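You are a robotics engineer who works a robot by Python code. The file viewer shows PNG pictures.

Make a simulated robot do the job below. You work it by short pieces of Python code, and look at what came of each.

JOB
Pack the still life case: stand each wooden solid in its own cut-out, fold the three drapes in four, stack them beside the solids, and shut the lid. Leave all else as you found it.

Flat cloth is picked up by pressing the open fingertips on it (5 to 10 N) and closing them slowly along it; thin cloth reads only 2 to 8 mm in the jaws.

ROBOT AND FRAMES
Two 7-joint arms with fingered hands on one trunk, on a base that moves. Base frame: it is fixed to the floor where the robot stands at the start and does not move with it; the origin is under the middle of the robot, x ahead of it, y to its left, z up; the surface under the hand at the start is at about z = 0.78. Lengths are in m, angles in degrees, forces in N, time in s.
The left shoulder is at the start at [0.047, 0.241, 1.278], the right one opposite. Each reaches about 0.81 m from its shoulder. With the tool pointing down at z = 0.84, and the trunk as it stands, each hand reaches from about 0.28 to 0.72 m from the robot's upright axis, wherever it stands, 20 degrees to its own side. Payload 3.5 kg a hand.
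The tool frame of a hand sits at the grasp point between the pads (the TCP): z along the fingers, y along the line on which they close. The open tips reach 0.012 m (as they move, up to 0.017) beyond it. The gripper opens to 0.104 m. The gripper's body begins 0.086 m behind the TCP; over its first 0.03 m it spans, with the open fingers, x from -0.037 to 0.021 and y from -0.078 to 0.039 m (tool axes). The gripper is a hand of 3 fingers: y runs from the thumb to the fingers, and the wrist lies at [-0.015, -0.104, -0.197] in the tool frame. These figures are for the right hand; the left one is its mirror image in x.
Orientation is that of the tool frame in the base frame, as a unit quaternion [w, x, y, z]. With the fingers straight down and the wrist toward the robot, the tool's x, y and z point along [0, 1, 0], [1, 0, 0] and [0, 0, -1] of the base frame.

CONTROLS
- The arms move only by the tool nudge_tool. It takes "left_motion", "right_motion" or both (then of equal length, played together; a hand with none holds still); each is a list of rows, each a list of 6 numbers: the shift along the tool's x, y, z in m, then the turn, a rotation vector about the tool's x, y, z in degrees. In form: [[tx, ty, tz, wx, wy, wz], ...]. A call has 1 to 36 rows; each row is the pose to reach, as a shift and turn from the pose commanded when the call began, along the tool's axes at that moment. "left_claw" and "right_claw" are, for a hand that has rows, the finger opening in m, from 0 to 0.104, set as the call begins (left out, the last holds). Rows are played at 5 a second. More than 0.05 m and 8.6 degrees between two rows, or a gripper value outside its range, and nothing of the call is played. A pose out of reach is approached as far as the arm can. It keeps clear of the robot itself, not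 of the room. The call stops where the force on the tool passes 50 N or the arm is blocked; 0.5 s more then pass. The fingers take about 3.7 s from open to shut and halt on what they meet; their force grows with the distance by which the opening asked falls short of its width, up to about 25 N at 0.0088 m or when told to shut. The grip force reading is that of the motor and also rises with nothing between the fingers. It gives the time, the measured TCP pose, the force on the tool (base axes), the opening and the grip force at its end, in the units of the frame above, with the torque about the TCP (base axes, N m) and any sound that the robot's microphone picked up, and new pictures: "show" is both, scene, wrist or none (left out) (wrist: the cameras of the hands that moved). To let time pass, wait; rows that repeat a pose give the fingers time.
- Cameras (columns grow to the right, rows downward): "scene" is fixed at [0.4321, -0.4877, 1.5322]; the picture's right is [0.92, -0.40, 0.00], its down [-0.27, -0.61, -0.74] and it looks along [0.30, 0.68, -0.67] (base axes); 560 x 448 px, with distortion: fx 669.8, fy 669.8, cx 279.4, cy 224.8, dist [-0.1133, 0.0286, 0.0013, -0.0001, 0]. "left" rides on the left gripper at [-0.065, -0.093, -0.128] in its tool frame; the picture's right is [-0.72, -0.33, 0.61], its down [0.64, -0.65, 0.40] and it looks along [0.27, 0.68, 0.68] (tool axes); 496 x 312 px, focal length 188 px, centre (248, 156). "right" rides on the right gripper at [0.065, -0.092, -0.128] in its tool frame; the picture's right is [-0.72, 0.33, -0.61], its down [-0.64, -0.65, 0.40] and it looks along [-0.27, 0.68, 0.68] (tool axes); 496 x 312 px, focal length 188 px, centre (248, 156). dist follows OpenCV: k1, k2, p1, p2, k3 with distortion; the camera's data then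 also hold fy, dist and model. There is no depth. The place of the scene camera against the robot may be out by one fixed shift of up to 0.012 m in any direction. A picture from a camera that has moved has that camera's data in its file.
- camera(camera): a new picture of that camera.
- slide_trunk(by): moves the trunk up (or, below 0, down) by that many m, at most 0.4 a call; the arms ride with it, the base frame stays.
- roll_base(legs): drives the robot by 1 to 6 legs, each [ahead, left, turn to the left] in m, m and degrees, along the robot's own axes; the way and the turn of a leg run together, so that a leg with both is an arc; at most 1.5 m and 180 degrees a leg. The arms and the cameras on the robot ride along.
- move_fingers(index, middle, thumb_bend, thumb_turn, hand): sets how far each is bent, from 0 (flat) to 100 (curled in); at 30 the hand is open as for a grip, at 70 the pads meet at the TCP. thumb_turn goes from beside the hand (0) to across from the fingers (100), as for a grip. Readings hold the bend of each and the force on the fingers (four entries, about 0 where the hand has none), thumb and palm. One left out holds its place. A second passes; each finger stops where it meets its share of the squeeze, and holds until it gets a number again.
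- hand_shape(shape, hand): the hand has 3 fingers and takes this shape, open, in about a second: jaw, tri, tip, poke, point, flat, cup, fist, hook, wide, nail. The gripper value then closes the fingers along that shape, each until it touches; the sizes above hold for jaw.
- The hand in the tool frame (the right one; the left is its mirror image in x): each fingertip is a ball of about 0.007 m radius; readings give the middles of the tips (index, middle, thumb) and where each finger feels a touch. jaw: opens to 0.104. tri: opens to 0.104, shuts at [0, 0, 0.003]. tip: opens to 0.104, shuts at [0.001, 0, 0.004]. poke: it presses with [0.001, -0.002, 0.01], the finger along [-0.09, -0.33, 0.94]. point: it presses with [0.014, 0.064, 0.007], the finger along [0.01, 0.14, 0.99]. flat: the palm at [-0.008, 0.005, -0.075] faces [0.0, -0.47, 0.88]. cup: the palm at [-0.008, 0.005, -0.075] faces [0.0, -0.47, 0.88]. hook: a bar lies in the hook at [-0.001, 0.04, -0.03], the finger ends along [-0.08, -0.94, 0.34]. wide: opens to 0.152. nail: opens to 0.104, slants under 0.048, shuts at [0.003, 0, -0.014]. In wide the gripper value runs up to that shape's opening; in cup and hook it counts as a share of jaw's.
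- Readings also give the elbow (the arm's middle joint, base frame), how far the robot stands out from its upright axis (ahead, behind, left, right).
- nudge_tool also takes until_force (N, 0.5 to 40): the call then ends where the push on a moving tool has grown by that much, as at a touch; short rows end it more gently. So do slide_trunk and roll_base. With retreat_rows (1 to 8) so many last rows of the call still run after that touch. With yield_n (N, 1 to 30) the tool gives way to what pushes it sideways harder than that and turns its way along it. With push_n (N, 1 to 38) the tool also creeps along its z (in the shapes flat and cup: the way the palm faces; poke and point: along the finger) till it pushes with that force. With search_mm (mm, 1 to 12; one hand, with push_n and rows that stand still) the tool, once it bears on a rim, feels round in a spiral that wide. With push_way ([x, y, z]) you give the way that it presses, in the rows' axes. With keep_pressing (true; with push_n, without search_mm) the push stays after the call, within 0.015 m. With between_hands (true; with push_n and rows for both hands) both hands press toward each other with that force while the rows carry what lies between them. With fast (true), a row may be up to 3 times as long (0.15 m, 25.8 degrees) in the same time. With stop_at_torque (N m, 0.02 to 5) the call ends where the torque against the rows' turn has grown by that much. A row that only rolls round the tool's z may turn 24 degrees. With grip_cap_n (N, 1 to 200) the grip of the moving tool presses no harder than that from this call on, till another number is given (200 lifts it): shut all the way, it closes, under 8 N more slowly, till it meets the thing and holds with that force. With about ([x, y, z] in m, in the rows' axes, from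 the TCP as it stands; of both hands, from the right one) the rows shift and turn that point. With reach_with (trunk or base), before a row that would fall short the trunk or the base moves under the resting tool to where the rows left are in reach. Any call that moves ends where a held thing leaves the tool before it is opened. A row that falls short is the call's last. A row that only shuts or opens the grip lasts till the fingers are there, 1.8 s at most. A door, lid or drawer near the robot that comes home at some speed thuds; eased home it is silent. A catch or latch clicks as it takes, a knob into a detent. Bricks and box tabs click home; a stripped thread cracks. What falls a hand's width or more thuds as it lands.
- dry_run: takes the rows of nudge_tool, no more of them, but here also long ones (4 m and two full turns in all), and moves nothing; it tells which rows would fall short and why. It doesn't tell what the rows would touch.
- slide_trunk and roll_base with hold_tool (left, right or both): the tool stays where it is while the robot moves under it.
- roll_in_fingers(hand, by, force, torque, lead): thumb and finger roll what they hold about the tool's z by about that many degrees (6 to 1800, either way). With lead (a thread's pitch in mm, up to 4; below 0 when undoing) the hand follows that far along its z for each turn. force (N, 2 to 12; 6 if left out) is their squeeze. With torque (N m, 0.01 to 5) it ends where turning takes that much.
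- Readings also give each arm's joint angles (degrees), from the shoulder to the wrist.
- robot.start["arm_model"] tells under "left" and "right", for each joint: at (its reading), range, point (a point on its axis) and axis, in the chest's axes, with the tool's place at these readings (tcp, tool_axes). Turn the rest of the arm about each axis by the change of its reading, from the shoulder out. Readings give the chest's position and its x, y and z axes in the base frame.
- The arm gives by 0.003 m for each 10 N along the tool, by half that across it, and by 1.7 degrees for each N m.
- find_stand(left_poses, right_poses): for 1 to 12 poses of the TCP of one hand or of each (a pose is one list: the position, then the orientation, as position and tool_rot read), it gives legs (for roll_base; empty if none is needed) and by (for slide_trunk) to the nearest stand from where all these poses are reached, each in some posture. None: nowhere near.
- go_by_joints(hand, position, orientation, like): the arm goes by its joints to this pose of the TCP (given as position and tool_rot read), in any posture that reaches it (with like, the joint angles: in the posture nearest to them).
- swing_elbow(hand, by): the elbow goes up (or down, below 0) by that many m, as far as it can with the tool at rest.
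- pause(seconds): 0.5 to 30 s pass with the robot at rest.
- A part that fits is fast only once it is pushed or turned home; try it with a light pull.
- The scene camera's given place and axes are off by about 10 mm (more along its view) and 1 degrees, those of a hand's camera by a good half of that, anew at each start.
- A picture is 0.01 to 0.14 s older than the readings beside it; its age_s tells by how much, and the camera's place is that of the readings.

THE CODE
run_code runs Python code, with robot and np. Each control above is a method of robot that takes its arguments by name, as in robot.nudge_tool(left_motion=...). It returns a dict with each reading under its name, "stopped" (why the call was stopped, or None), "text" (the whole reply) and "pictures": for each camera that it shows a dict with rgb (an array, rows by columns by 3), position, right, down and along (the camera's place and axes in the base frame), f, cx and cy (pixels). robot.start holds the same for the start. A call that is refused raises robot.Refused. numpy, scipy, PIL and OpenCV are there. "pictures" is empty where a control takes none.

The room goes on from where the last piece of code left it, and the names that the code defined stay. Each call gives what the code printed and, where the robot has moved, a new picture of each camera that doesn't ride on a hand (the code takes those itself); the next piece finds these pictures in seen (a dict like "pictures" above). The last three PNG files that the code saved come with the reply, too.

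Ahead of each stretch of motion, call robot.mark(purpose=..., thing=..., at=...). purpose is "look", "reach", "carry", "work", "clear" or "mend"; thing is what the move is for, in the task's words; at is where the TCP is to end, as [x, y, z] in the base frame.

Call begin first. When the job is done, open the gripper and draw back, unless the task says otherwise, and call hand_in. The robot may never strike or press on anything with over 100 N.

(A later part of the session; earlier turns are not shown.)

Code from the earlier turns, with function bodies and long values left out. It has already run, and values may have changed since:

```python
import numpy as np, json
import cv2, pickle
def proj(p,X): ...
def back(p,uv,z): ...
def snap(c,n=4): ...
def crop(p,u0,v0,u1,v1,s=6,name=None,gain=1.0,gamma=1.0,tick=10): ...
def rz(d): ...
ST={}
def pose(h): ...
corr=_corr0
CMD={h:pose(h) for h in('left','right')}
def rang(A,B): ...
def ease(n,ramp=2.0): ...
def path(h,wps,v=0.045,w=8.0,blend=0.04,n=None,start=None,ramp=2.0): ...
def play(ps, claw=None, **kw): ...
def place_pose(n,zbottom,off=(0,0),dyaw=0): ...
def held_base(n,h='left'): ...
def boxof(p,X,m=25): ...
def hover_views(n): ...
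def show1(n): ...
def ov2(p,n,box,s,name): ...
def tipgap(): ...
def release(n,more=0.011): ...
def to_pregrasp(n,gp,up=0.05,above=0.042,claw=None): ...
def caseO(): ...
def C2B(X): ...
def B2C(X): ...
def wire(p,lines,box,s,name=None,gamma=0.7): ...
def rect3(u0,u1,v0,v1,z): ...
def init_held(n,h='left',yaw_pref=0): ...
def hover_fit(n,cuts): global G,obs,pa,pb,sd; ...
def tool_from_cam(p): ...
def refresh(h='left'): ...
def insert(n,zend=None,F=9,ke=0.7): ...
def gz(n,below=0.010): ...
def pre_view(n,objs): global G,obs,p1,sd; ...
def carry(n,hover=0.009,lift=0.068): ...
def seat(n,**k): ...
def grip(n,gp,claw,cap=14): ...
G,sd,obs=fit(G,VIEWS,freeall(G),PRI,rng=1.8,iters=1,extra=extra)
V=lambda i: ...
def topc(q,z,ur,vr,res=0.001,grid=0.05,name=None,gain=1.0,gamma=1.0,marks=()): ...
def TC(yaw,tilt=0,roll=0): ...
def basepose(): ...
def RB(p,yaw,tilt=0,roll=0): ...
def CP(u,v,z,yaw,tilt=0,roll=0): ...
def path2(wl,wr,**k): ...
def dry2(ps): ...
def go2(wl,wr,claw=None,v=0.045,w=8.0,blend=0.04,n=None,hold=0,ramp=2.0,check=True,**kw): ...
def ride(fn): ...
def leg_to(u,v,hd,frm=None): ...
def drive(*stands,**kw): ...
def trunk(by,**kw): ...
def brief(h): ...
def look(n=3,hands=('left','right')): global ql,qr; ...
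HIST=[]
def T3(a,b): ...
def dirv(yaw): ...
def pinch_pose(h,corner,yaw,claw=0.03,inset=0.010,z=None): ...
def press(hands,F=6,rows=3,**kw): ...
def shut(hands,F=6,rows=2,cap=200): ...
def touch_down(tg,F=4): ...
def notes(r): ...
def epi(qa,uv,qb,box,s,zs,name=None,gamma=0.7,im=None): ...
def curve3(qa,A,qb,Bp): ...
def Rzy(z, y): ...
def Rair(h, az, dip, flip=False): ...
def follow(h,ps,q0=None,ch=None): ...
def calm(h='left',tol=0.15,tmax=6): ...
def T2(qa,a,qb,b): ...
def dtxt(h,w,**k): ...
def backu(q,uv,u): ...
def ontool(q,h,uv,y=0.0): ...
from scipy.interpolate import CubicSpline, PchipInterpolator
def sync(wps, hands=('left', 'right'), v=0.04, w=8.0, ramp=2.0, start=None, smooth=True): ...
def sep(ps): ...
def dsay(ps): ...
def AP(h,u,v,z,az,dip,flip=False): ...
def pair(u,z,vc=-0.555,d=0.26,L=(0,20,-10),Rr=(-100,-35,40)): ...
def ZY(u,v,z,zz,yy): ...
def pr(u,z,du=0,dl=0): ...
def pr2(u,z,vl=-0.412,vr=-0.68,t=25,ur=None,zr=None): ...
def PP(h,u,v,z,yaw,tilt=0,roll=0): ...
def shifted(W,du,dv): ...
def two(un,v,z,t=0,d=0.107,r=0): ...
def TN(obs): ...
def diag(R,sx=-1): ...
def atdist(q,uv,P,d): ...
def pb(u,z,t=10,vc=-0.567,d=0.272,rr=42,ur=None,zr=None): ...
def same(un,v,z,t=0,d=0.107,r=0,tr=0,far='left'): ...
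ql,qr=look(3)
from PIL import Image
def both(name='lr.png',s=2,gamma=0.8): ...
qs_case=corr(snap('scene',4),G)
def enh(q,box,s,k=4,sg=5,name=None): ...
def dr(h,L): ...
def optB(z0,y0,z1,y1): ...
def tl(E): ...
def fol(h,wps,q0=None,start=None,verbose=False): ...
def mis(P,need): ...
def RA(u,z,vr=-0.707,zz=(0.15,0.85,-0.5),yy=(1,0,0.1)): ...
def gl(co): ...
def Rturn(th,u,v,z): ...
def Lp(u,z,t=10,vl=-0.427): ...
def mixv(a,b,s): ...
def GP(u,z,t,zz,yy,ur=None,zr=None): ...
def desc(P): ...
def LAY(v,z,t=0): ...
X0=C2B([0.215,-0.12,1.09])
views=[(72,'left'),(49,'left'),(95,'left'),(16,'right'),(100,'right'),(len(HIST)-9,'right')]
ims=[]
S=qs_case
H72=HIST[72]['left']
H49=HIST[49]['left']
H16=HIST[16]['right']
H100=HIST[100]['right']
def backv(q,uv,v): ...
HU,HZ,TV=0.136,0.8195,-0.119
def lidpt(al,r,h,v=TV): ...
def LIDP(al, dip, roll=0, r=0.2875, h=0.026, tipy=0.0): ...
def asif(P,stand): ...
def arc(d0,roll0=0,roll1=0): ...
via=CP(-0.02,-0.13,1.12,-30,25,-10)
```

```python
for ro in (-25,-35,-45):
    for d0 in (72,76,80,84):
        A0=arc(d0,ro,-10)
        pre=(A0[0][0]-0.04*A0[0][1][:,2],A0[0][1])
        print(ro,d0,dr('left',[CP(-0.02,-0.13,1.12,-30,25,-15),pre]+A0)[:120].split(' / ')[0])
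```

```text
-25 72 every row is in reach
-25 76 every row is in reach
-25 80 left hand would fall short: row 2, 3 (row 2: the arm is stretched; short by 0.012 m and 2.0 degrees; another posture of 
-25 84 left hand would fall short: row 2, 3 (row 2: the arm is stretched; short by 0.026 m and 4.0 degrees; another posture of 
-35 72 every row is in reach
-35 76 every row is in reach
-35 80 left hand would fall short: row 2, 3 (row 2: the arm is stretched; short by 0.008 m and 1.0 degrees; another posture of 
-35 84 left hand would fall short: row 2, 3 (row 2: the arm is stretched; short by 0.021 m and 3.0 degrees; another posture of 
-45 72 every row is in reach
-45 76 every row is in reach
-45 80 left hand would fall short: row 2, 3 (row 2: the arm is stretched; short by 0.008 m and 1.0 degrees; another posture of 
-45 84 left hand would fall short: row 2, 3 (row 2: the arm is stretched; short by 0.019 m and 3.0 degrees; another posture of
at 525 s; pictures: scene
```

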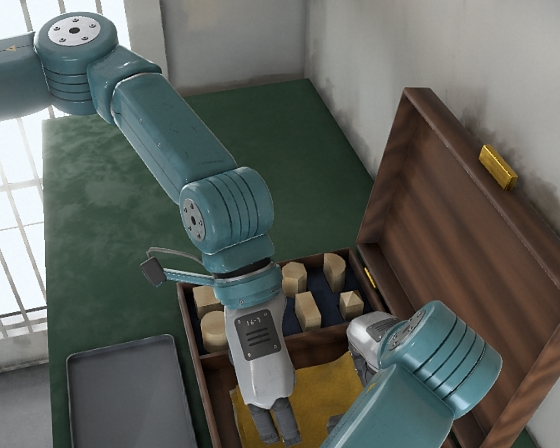

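```python
GR=LIDP(100,76,-30,r=0.290)
up=C2B(lidpt(100,1,0))-C2B(lidpt(100,0,0))
pre=(GR[0]+0.032*up,GR[1])
print(desc(GR),desc(pre))
W=[(CP(-0.075,-0.225,0.985,-78,4,2),PP('right',0.025,-0.32,0.975,90,0,-6)),
   (CP(-0.02,-0.16,1.085,-42,12,-12),PP('right',-0.04,-0.44,1.01,85,0,-3)),
   (CP(0.11,-0.12,1.145,-10,16,-26),PP('right',-0.10,-0.51,1.02,80,0,0)),
   (pre,PP('right',-0.115,-0.525,1.02,80,0,0))]
ps=sync(W,v=0.04,w=8,ramp=3); print(len(ps['left']),dsay(ps),sep(ps))
print(np.array([B2C(p_[0]) for p_ in ps['left']]).round(3)[-8:])
```

```text
([0.211, -0.118, 1.103], [0.21, -0.5, -0.84], [0.97, -0.0, 0.24]) ([0.217, -0.118, 1.135], [0.21, -0.5, -0.84], [0.97, -0.0, 0.24])
17 left hand would fall short: row 16, 17 (row 16: the arm is stretched; short by 0.007 m and 0.0 degrees; no clear posture reaches t [0.115 0.115 0.123 0.143 0.17  0.201 0.235 0.271 0.308 0.347 0.389 0.432 0.469 0.501 0.523 0.535 0.539]
[[ 0.015 -0.145  1.112]
 [ 0.045 -0.135  1.128]
 [ 0.081 -0.125  1.141]
 [ 0.119 -0.119  1.145]
 [ 0.159 -0.116  1.144]
 [ 0.191 -0.116  1.14 ]
 [ 0.211 -0.117  1.136]
 [ 0.217 -0.118  1.135]]
at 525 s; pictures: scene
```

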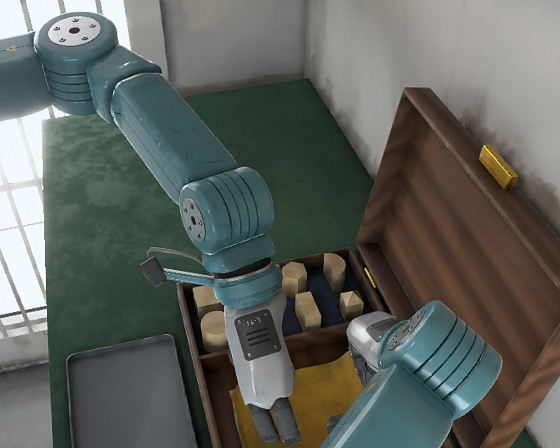

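```python
pre=(GR[0]-0.032*GR[1][:,2]+[0,0,0.002],GR[1])
W[2]=(CP(0.11,-0.108,1.142,-10,17,-26),W[2][1]); W[3]=(pre,W[3][1])
ps=sync(W,v=0.04,w=8,ramp=3); s_=dsay(ps); print(len(ps['left']),s_)
if s_=='OK':
    robot.mark(purpose='reach',thing='lid',at=[float(x) for x in GR[0]])
    play(ps,{'left':0.022})
    _=look(4); both(); qs=corr(snap('scene',4),G)
    def tabov(q,box,s,al=100,name=None,gamma=0.8):
        im=crop(q,*box,s,None,gamma=gamma)
        for v_ in(-0.089,-0.149):
            for r_ in(0.274,0.294):
                for h_ in(0.022,0.030):
                    w_=(proj(q,C2B(lidpt(al,r_,h_,v_)))-box[:2])*s; cv2.circle(im,tuple(int(x) for x in w_),3,(0,0,255),-1)
        p_,R_t=pose('left')
        for t_ in ST['left_fingertips']:
            w_=(proj(q,p_+R_t@np.array(t_))-box[:2])*s; cv2.circle(im,tuple(int(x) for x in w_),3,(255,0,0),-1)
        if name: Image.fromarray(im).save(name)
        return im
    tabov(ql,(200,130,360,270),6,name='a.png'); tabov(qs,(420,70,560,220),6,name='b.png')
```

```text
17 OK
left t=529.1 uvz=[ 0.2036 -0.1037  1.131 ] yaw=-0.4 err=[-1.4 -2.  -1. ]/0.4 F=[0.5, 0.0, 0.0] w=0.0226 g=0.1 ff=[0.0, 0.0, 0.0, 0.0, 0.0, 0.1] stop=
right t=529.1 uvz=[-0.1161 -0.5266  1.0153] yaw=80.3 err=[ 0.6 -2.1 -4.7]/0.5 F=[-0.1, 0.7, 0.3] w=0.0186 g=0.0 ff=[0.1, 0.0, 0.1, 0.0, 0.0, 0.0] stop=
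at 529 s; pictures: scene, lr.png, a.png, b.png
```

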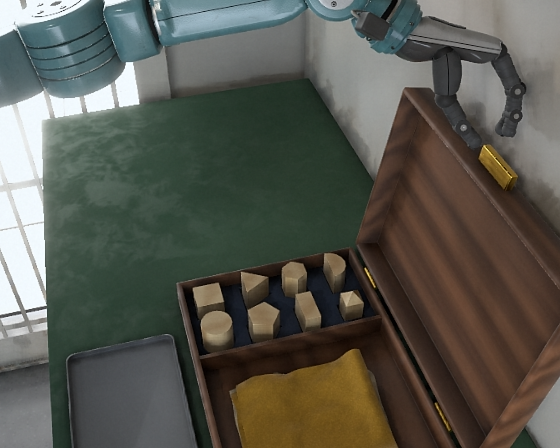

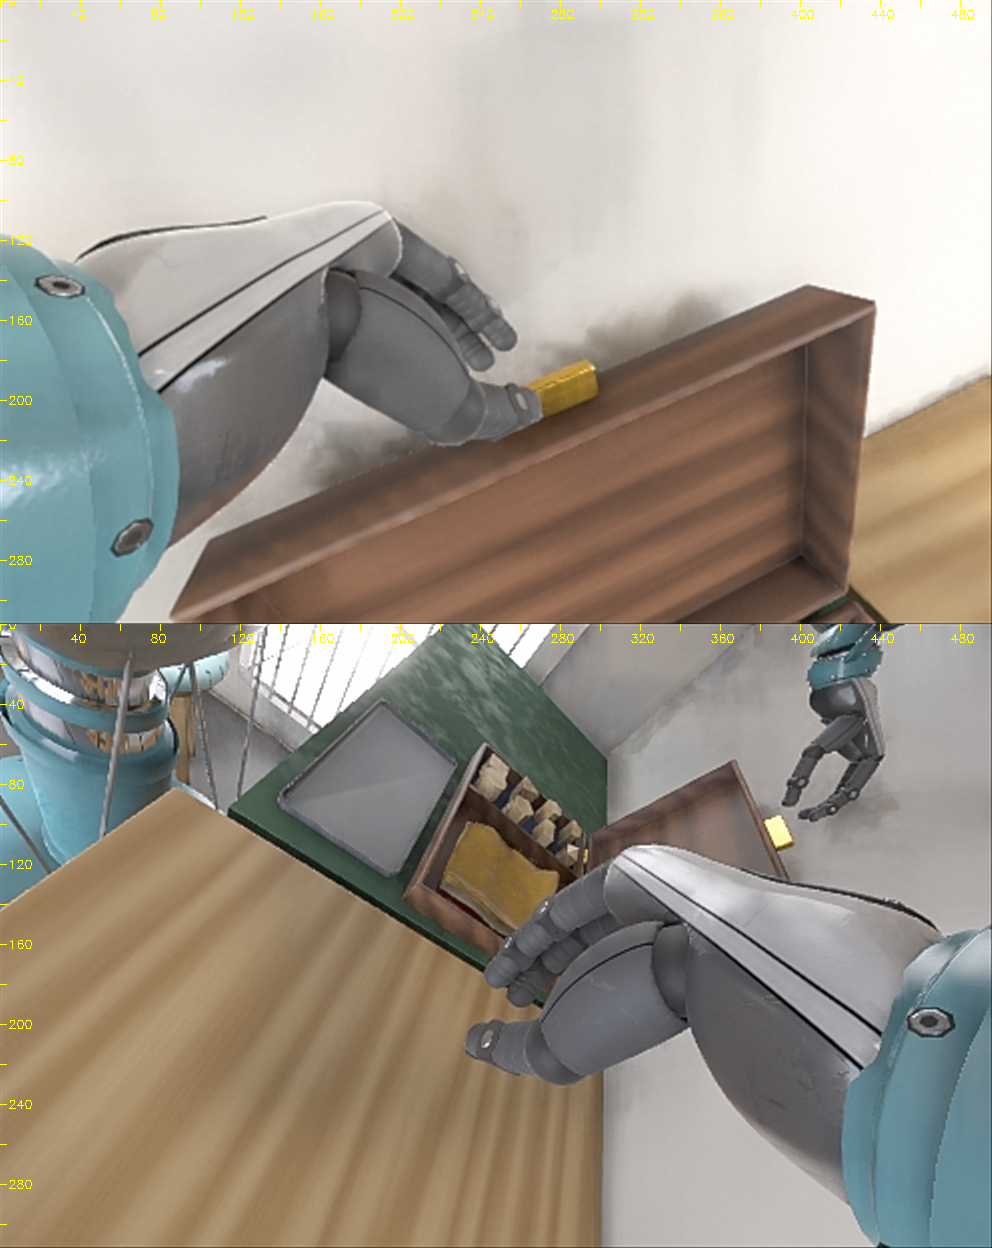

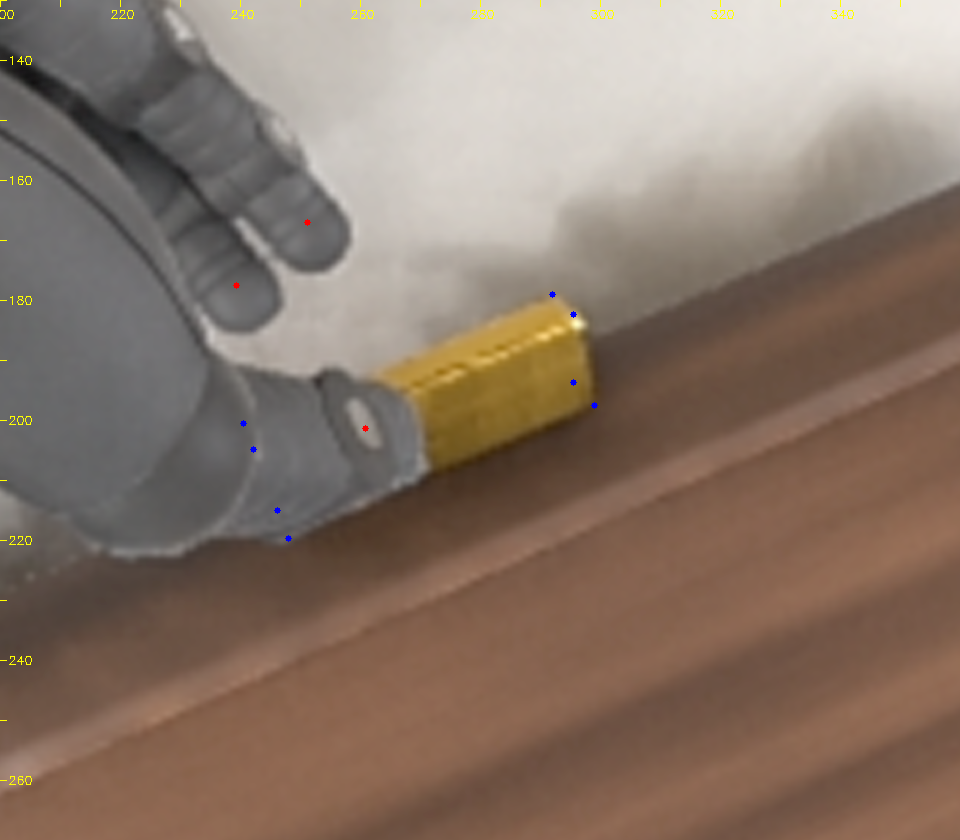

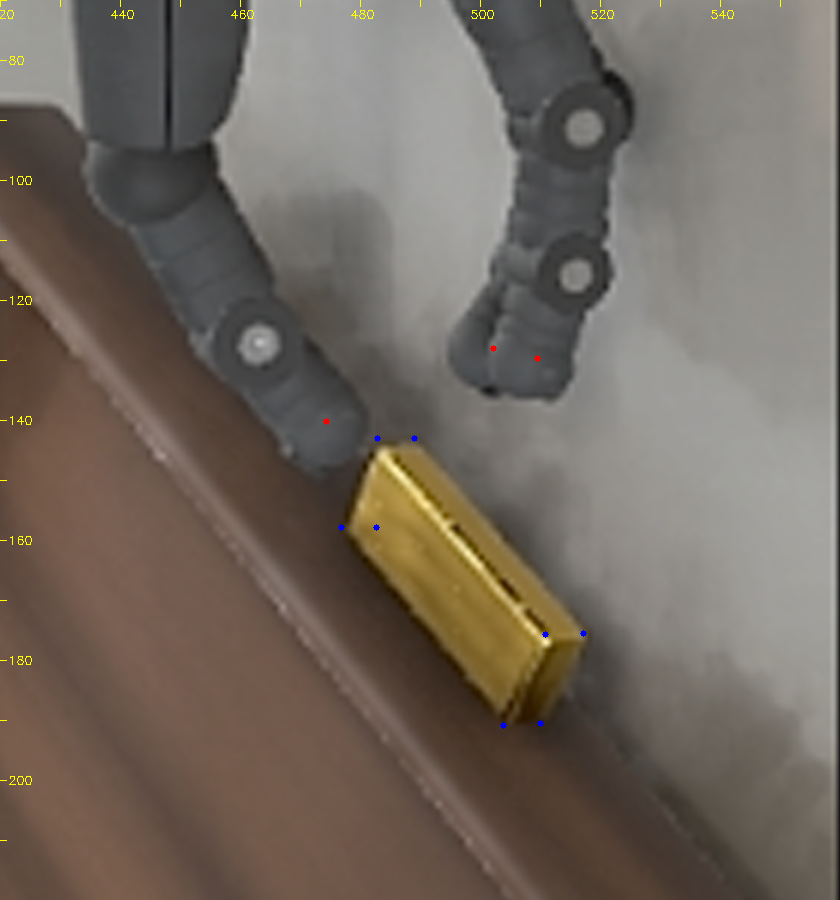

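```python
def rh(P,al=100):
    c_=B2C(P); a_=np.radians(al); du_,dz_=c_[0]-HU,c_[2]-HZ
    return round(-du_*np.cos(a_)+dz_*np.sin(a_),4),round(du_*np.sin(a_)+dz_*np.cos(a_),4),round(c_[1],4)
def tips_rh(al):
    p_,R_t=pose('left'); return [tuple(float(x) for x in rh(p_+R_t@np.array(t_),al)) for t_ in ST['left_fingertips']]
OFF=np.array([0.0014,0.002,0.001])
Gc=(GR[0]+OFF,GR[1])
print([rh(GR[0]+GR[1]@np.array(t_)) for t_ in ST['left_fingertips']])
ps={'left':path('left',[Gc],0.008,6,0.02,None,ramp=1.0)}; print(len(ps['left']),dsay(ps))
play(ps,until_force=4)
print(tips_rh(100))
_=look(3); qs=corr(snap('scene',3),G)
tabov(ql,(200,130,360,270),6,name='a.png'); tabov(qs,(420,70,560,220),6,name='b.png');
```

```text
[(np.float64(0.2998), np.float64(0.0422), np.float64(-0.1245)), (np.float64(0.2924), np.float64(0.0449), np.float64(-0.1101)), (np.float64(0.2826), np.float64(0.0082), np.float64(-0.1189))]
6 OK
left t=531.8 uvz=[ 0.2077 -0.112   1.1163] yaw=-0.2 err=[0. 0. 0.]/0.0 F=[-3.8, -1.3, -0.8] w=0.0217 g=0.1 ff=[0.0, 4.4, 0.0, 0.1, 0.0, 0.0] stop=stopped in row 5 (left hand): the force on the tool changed by as much
  ! stops so far: 1, the hardest at 62 N
  ! left_touch [None, [0.0125, 0.053, -0.03], None]
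[(0.3122, 0.0363, -0.1191), (0.3034, 0.038, -0.104), (0.295, 0.0023, -0.1134)]
at 532 s; pictures: scene, a.png, b.png
```

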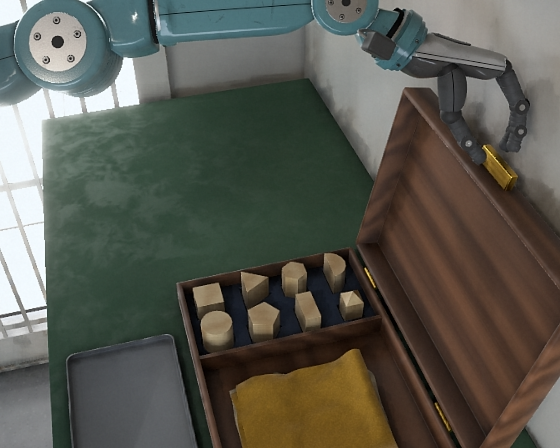

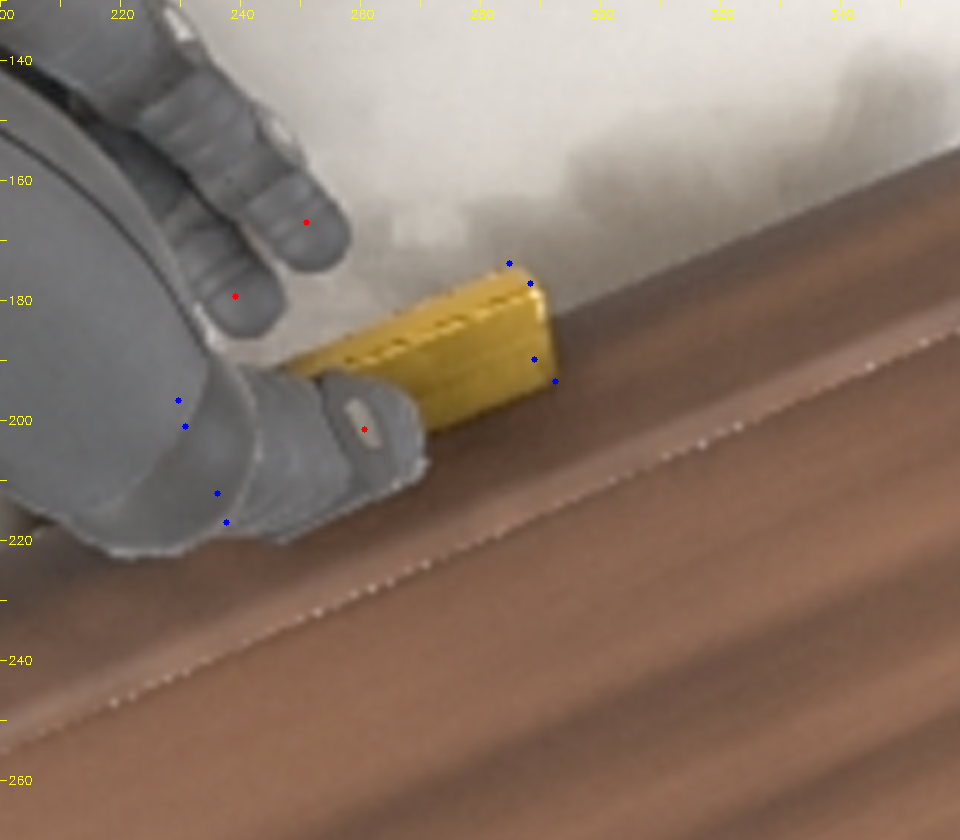

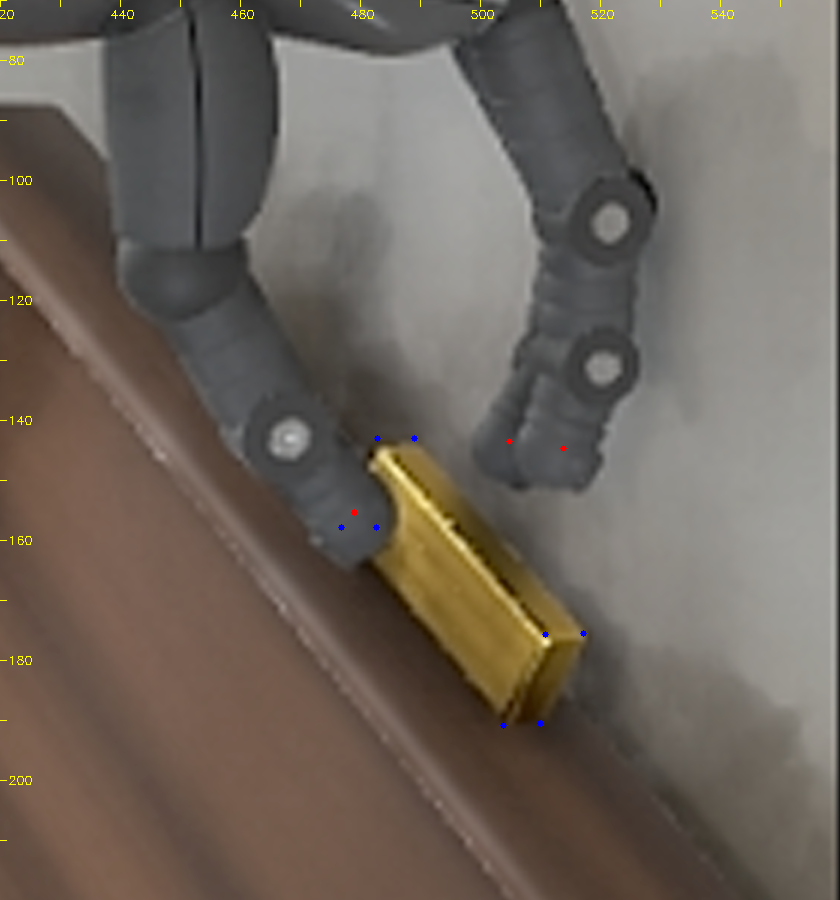

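```python
P0=CMD['left']; hn=C2B(lidpt(100,0,1))-C2B(lidpt(100,0,0))
Tg=(P0[0]-0.0118*up+0.0005*hn,P0[1])
robot.mark(purpose='reach',thing='lid',at=[float(x) for x in Tg[0]])
play({'left':[(P0[0]+(Tg[0]-P0[0])*s_,P0[1]) for s_ in(0.3,0.7,1.0)]},until_force=6)
print(tips_rh(100))
_=look(3); qs=corr(snap('scene',3),G)
tabov(ql,(200,130,360,270),6,name='a.png'); tabov(qs,(420,70,560,220),6,name='b.png');
```

```text
left t=532.9 uvz=[ 0.2062 -0.1104  1.1063] yaw=-0.2 err=[0.2 1.6 1.7]/0.3 F=[-2.7, -0.5, 0.8] w=0.0232 g=0.1 ff=[0.0, 2.7, 0.1, 0.0, 0.3, 0.1] stop=
  ! left_touch [None, [0.0128, 0.0538, -0.0301], [0.0055, -0.0212, 0.0113]]
[(0.3022, 0.0365, -0.1175), (0.2945, 0.04, -0.1032), (0.2848, 0.0026, -0.1118)]
at 533 s; pictures: scene, a.png, b.png
```

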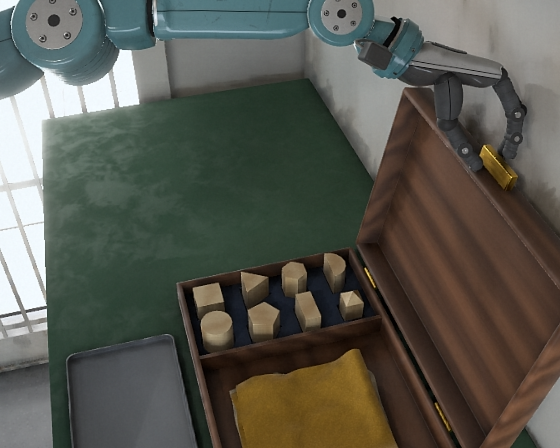

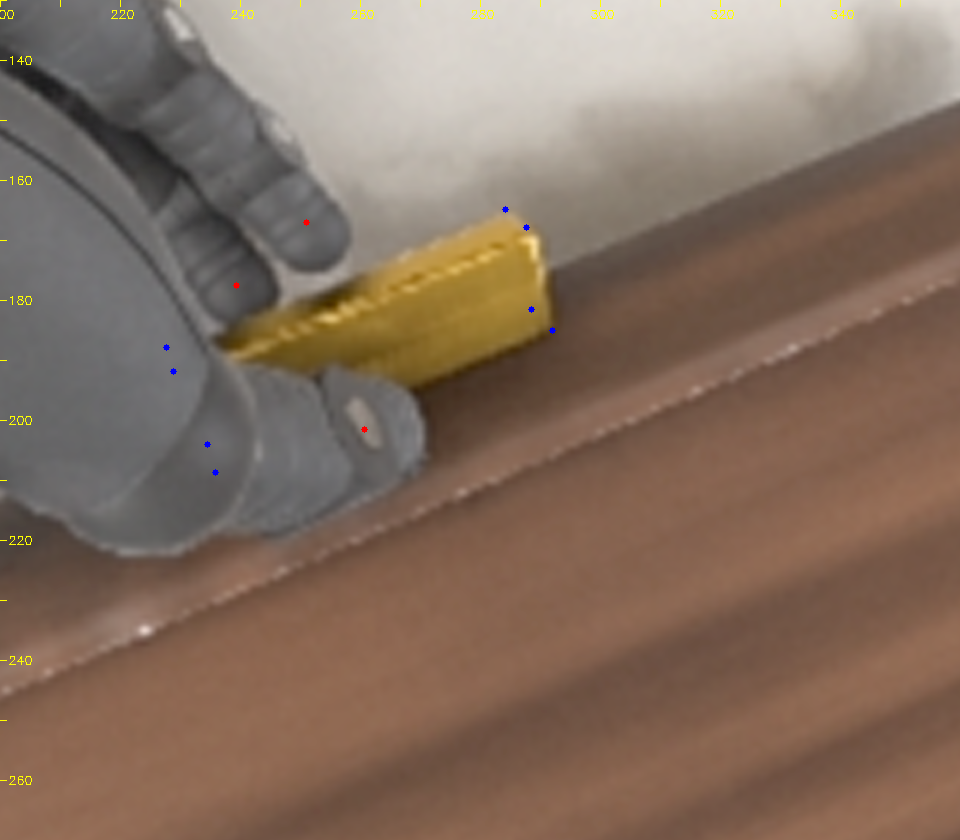

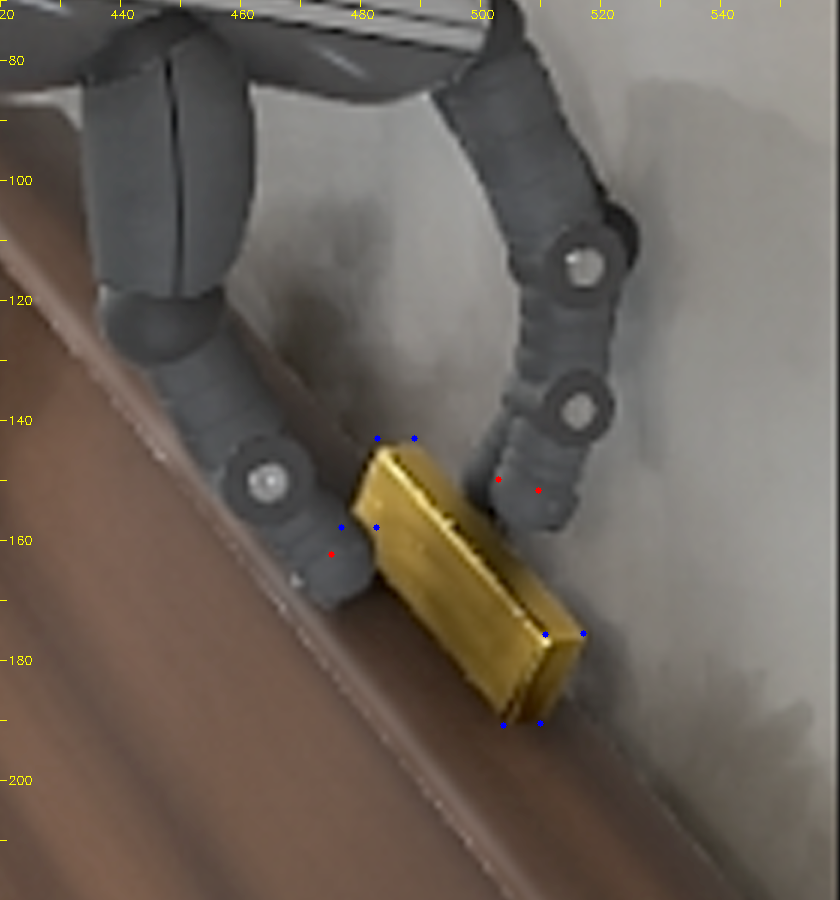

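```python
P0=CMD['left']
Tg=(P0[0]-0.003*up,P0[1])
play({'left':[P0,(P0[0]-0.0015*up,P0[1]),Tg,Tg]},{'left':0.0},grip_cap_n=5)
print(tips_rh(99),ST['left_touch'])
_=look(3); qs=corr(snap('scene',3),G)
tabov(ql,(200,130,360,270),6,al=99,name='a.png'); tabov(qs,(420,70,560,220),6,al=99,name='b.png');
```

```text
left t=535.3 uvz=[ 0.2065 -0.1103  1.1044] yaw=-0.2 err=[1.1 1.6 2.8]/0.4 F=[1.3, -0.7, 4.1] w=0.0078 g=5.1 ff=[4.3, 2.0, 0.1, 0.1, 3.2, 0.0] stop=
  ! left_touch [[-0.0048, 0.0097, 0.0056], [0.0104, 0.008, 0.0015], [0.0013, -0.0011, 0.0046]]
[(0.2983, 0.0396, -0.1178), (0.2901, 0.0415, -0.1031), (0.2867, 0.02, -0.1118)] [[-0.0048, 0.0097, 0.0056], [0.0104, 0.008, 0.0015], [0.0013, -0.0011, 0.0046]]
at 535 s; pictures: scene, a.png, b.png
```

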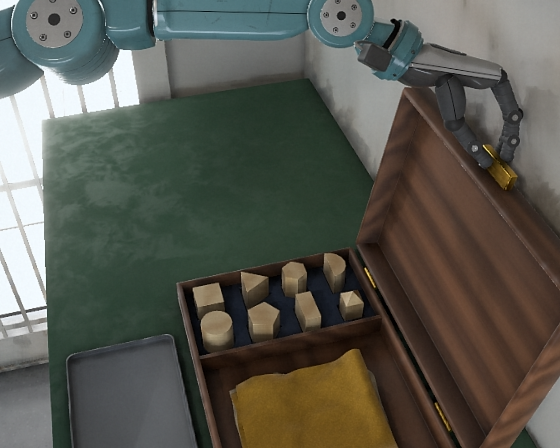

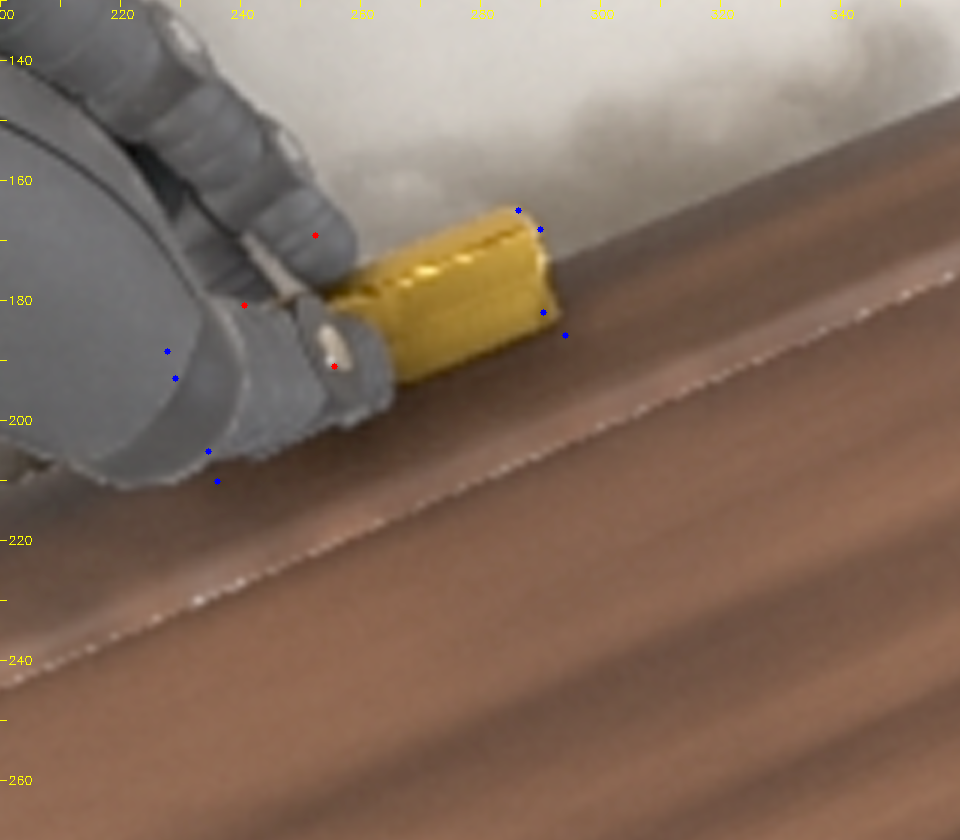

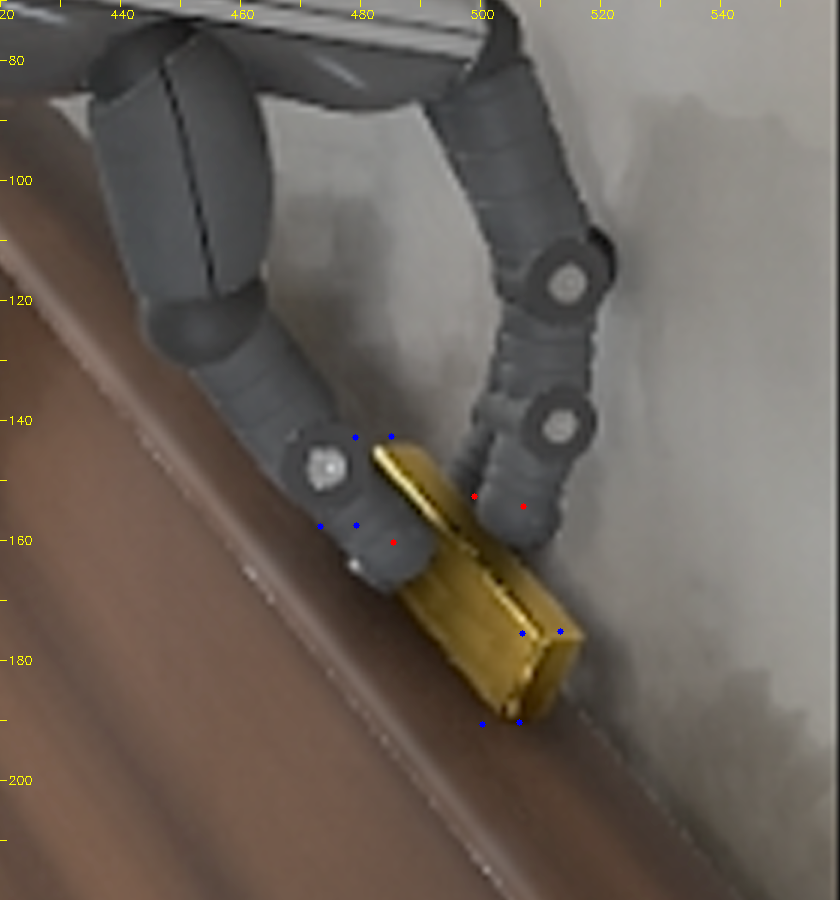

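```python
p_,R_t=pose('left'); print(rh(p_+R_t@np.array([0,0.004,0.003])))
OFF=np.array([-0.0005,-0.0016,-0.0012])
def LP2(al,dip,roll,r,h,tipy,v=-0.1115,off=OFF):
    Rm=TC(0,90-dip,roll); return (C2B(lidpt(al,r,h,v))-Rm@np.array([0,tipy,0.003])+off,Rm)
als=[25,40,60,80,90,100]
fd=PchipInterpolator(als,[41,48,61,74,77,76]); fr=PchipInterpolator(als,[-12,-12,-14,-20,-25,-30]); frr=PchipInterpolator(als,[0.2875,0.2875,0.2875,0.288,0.289,0.2905])
n_=24; ss=ease(n_,4.0)[0]
A1=[LP2(a_,float(fd(a_)),float(fr(a_)),float(frr(a_)),0.026,0.004) for a_ in 100-75*np.array(ss)]
print(len(A1),(A1[0][0]-CMD['left'][0]).round(4),(LP2(100,76,-30,0.2905,0.026,0.004)[0]-CMD['left'][0]).round(4),max(np.linalg.norm(a_[0]-b_[0]) for a_,b_ in zip(A1,A1[1:])))
A2=[LP2(a_,d_,-12,0.288,h_,-0.026) for a_,d_,h_ in[(12,39,0.015),(0,37,0.015),(0,37,0.010)]]
print(dsay({'left':A1}),dr('left',A1[::3]+[A1[-1]]+A2)[:150])
```

```text
(np.float64(0.2921), np.float64(0.0247), np.float64(-0.1118))
24 [-0.0007  0.0005  0.0003] [ 0.0016  0.0001 -0.0002] 0.019017807969748692
OK every row is in reach / left fingertips at the last pose, as now bent (base frame): [[0.519, 0.002, 0.861], [0.524, 0.018, 0.858], [0.507, 0.01, 0.844
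at 535 s; pictures: scene
```

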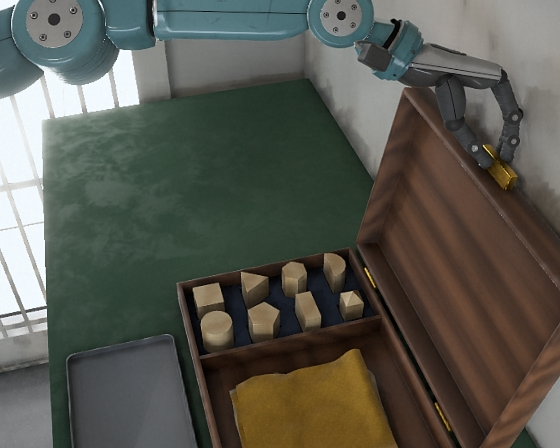

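```python
als=[45,60,80,90,99]
fd=PchipInterpolator(als,[50,61,74,77,76]); fr=PchipInterpolator(als,[-12,-14,-20,-25,-30]); frr=PchipInterpolator(als,[0.2875,0.288,0.2885,0.2893,0.2907])
ss=ease(19,4.0)[0]
A1=[LP2(a_,float(fd(a_)),float(fr(a_)),float(frr(a_)),0.026,0.0) for a_ in 99-54*np.array(ss)]
print((A1[0][0]-CMD['left'][0]).round(4),max(np.linalg.norm(a_[0]-b_[0]) for a_,b_ in zip(A1,A1[1:])),dsay({'left':A1}))
robot.mark(purpose='work',thing='lid',at=[float(x) for x in A2[1][0]])
play({'left':A1},{'left':0.013})
print(tips_rh(45),ST['left_touch'])
_=look(3); qs=corr(snap('scene',3),G); both()
tabov(ql,(200,130,360,270),6,al=45,name='a.png')
uv=proj(qr,C2B(lidpt(45,0.284,0.026))).round().astype(int); tabov(qr,(uv[0]-40,max(uv[1]-40,0),uv[0]+40,uv[1]+40),10,al=45,name='b.png');
```

```text
[-0.0016  0.0006  0.0027] 0.018303401616490588 OK
left t=539.6 uvz=[-0.0512 -0.1115  1.0424] yaw=0.1 err=[0.1 1.  0.2]/0.3 F=[-0.1, 1.4, -0.6] w=0.0102 g=0.0 ff=[0.1, 0.2, 0.0, 0.0, 1.1, 0.0] stop=
  ! left_touch [None, None, [-0.0007, -0.0032, 0.0015]]
[(0.286, 0.0407, -0.1185), (0.2828, 0.0388, -0.1019), (0.2879, 0.0159, -0.1125)] [None, None, [-0.0007, -0.0032, 0.0015]]
at 540 s; pictures: scene, lr.png, a.png, b.png
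```

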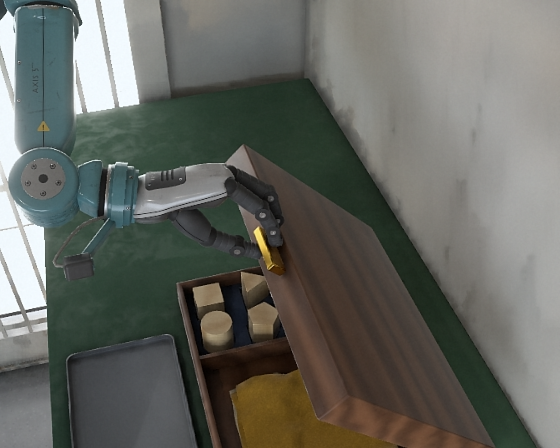

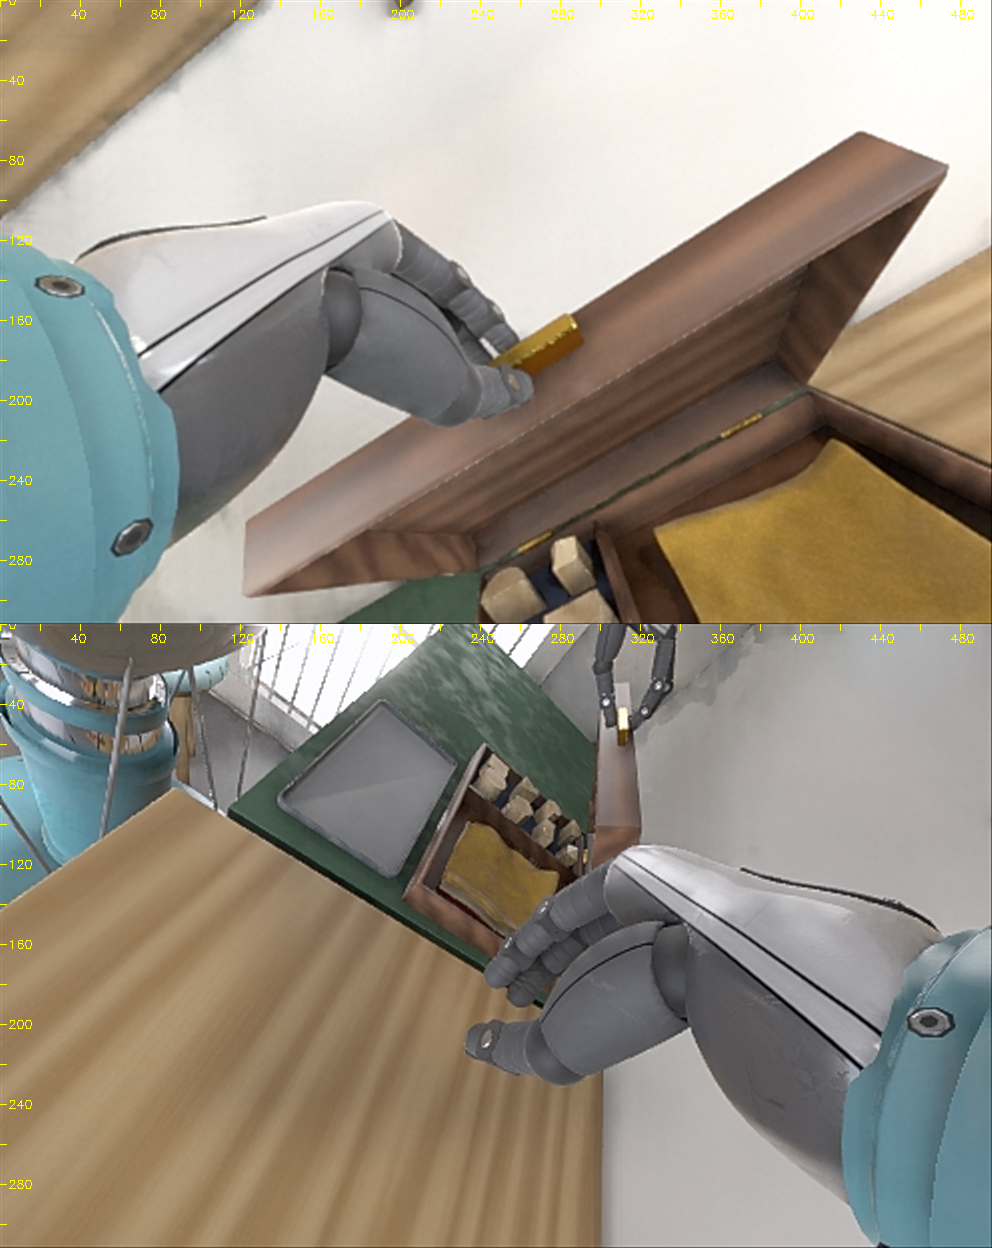

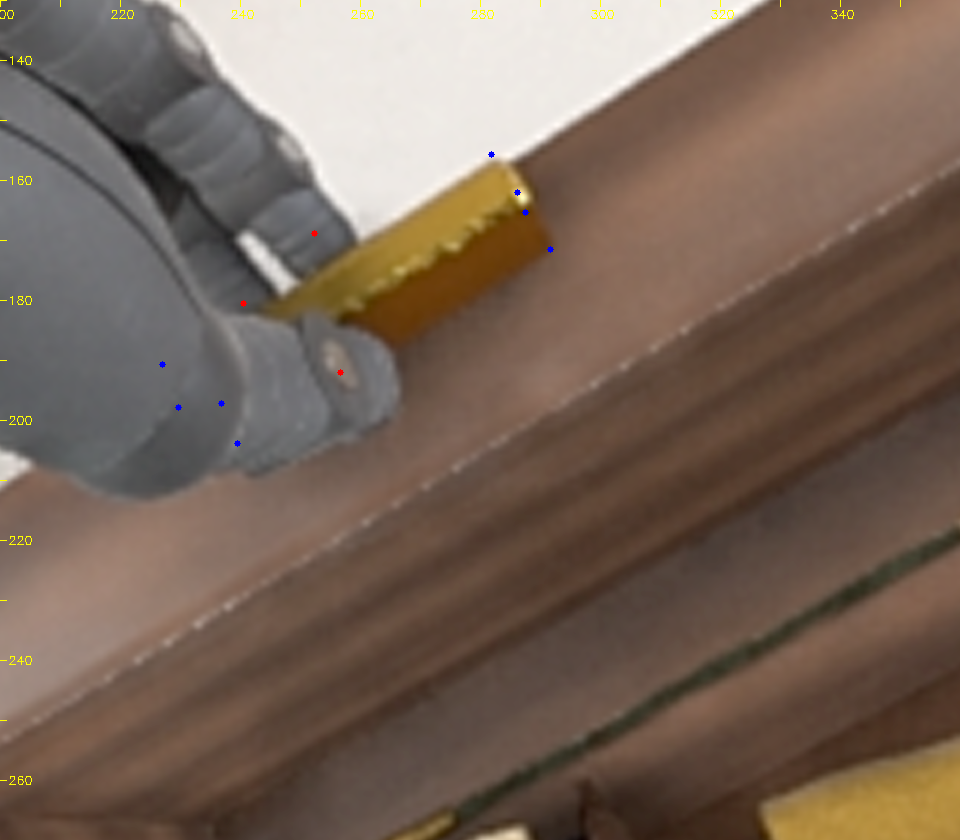

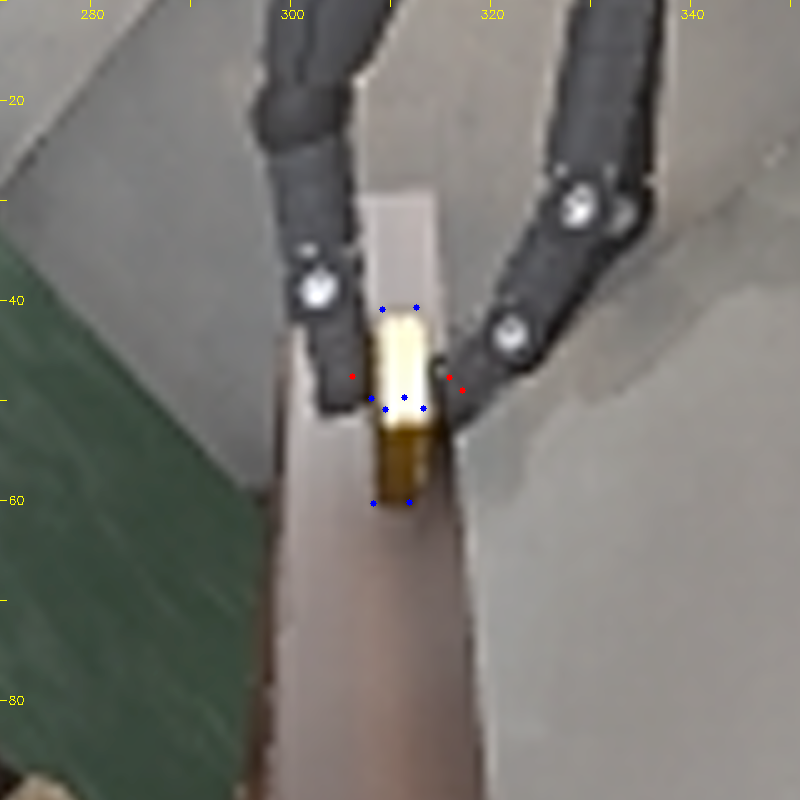

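```python
steps=np.array([0.4,1.2,2.2,3.0,3.4,3.5,3.5,3.5,3.5,3.4,3.2,2.8,2.4,2.0,1.6,1.2,0.9,0.7,0.6,0.5,0.5,0.4])
a0_=41.9; al_=a0_-np.cumsum(steps)*(a0_+1.5)/steps.sum(); print(al_.round(1))
OFF2=np.array([0,-0.001,0.0])
A2=[LP2(a_,float(np.interp(a_,[0,42],[37,50])),-12,0.288,0.015,-0.028,off=OFF2) for a_ in al_]
print((A2[0][0]-CMD['left'][0]).round(4),dsay({'left':A2}))
robot.mark(purpose='work',thing='lid',at=[float(x) for x in A2[-1][0]])
r_=play({'left':A2},{'left':0.042})
print(tips_rh(0),ST['left_touch']); print([l for l in r_['text'].split('\n') if 'sound' in l or 'hear' in l or 'micro' in l])
_=look(3); qs=corr(snap('scene',3),G); both()
tabov(ql,(180,100,400,290),5,al=0,name='a.png');
```

```text
[41.5 40.3 38.2 35.3 31.9 28.5 25.1 21.7 18.2 14.9 11.8  9.1  6.7  4.8  3.2  2.   1.1  0.5 -0.1 -0.6 -1.1 -1.5]
[ 0.0011  0.0005 -0.0003] OK
left t=544.4 uvz=[-0.1367 -0.1111  0.8518] yaw=0.6 err=[1.  0.7 0.7]/0.4 F=[1.1, 2.2, -0.5] w=0.0416 g=0.1 ff=[0.1, 0.0, 0.0, 0.0, 0.1, 0.0] stop=
[(0.2534, 0.0532, -0.1175), (0.251, 0.0509, -0.1013), (0.2873, 0.0076, -0.1119)] [None, None, [-0.0007, -0.0032, 0.0015]]
[]
at 544 s; pictures: scene, lr.png, a.png
```

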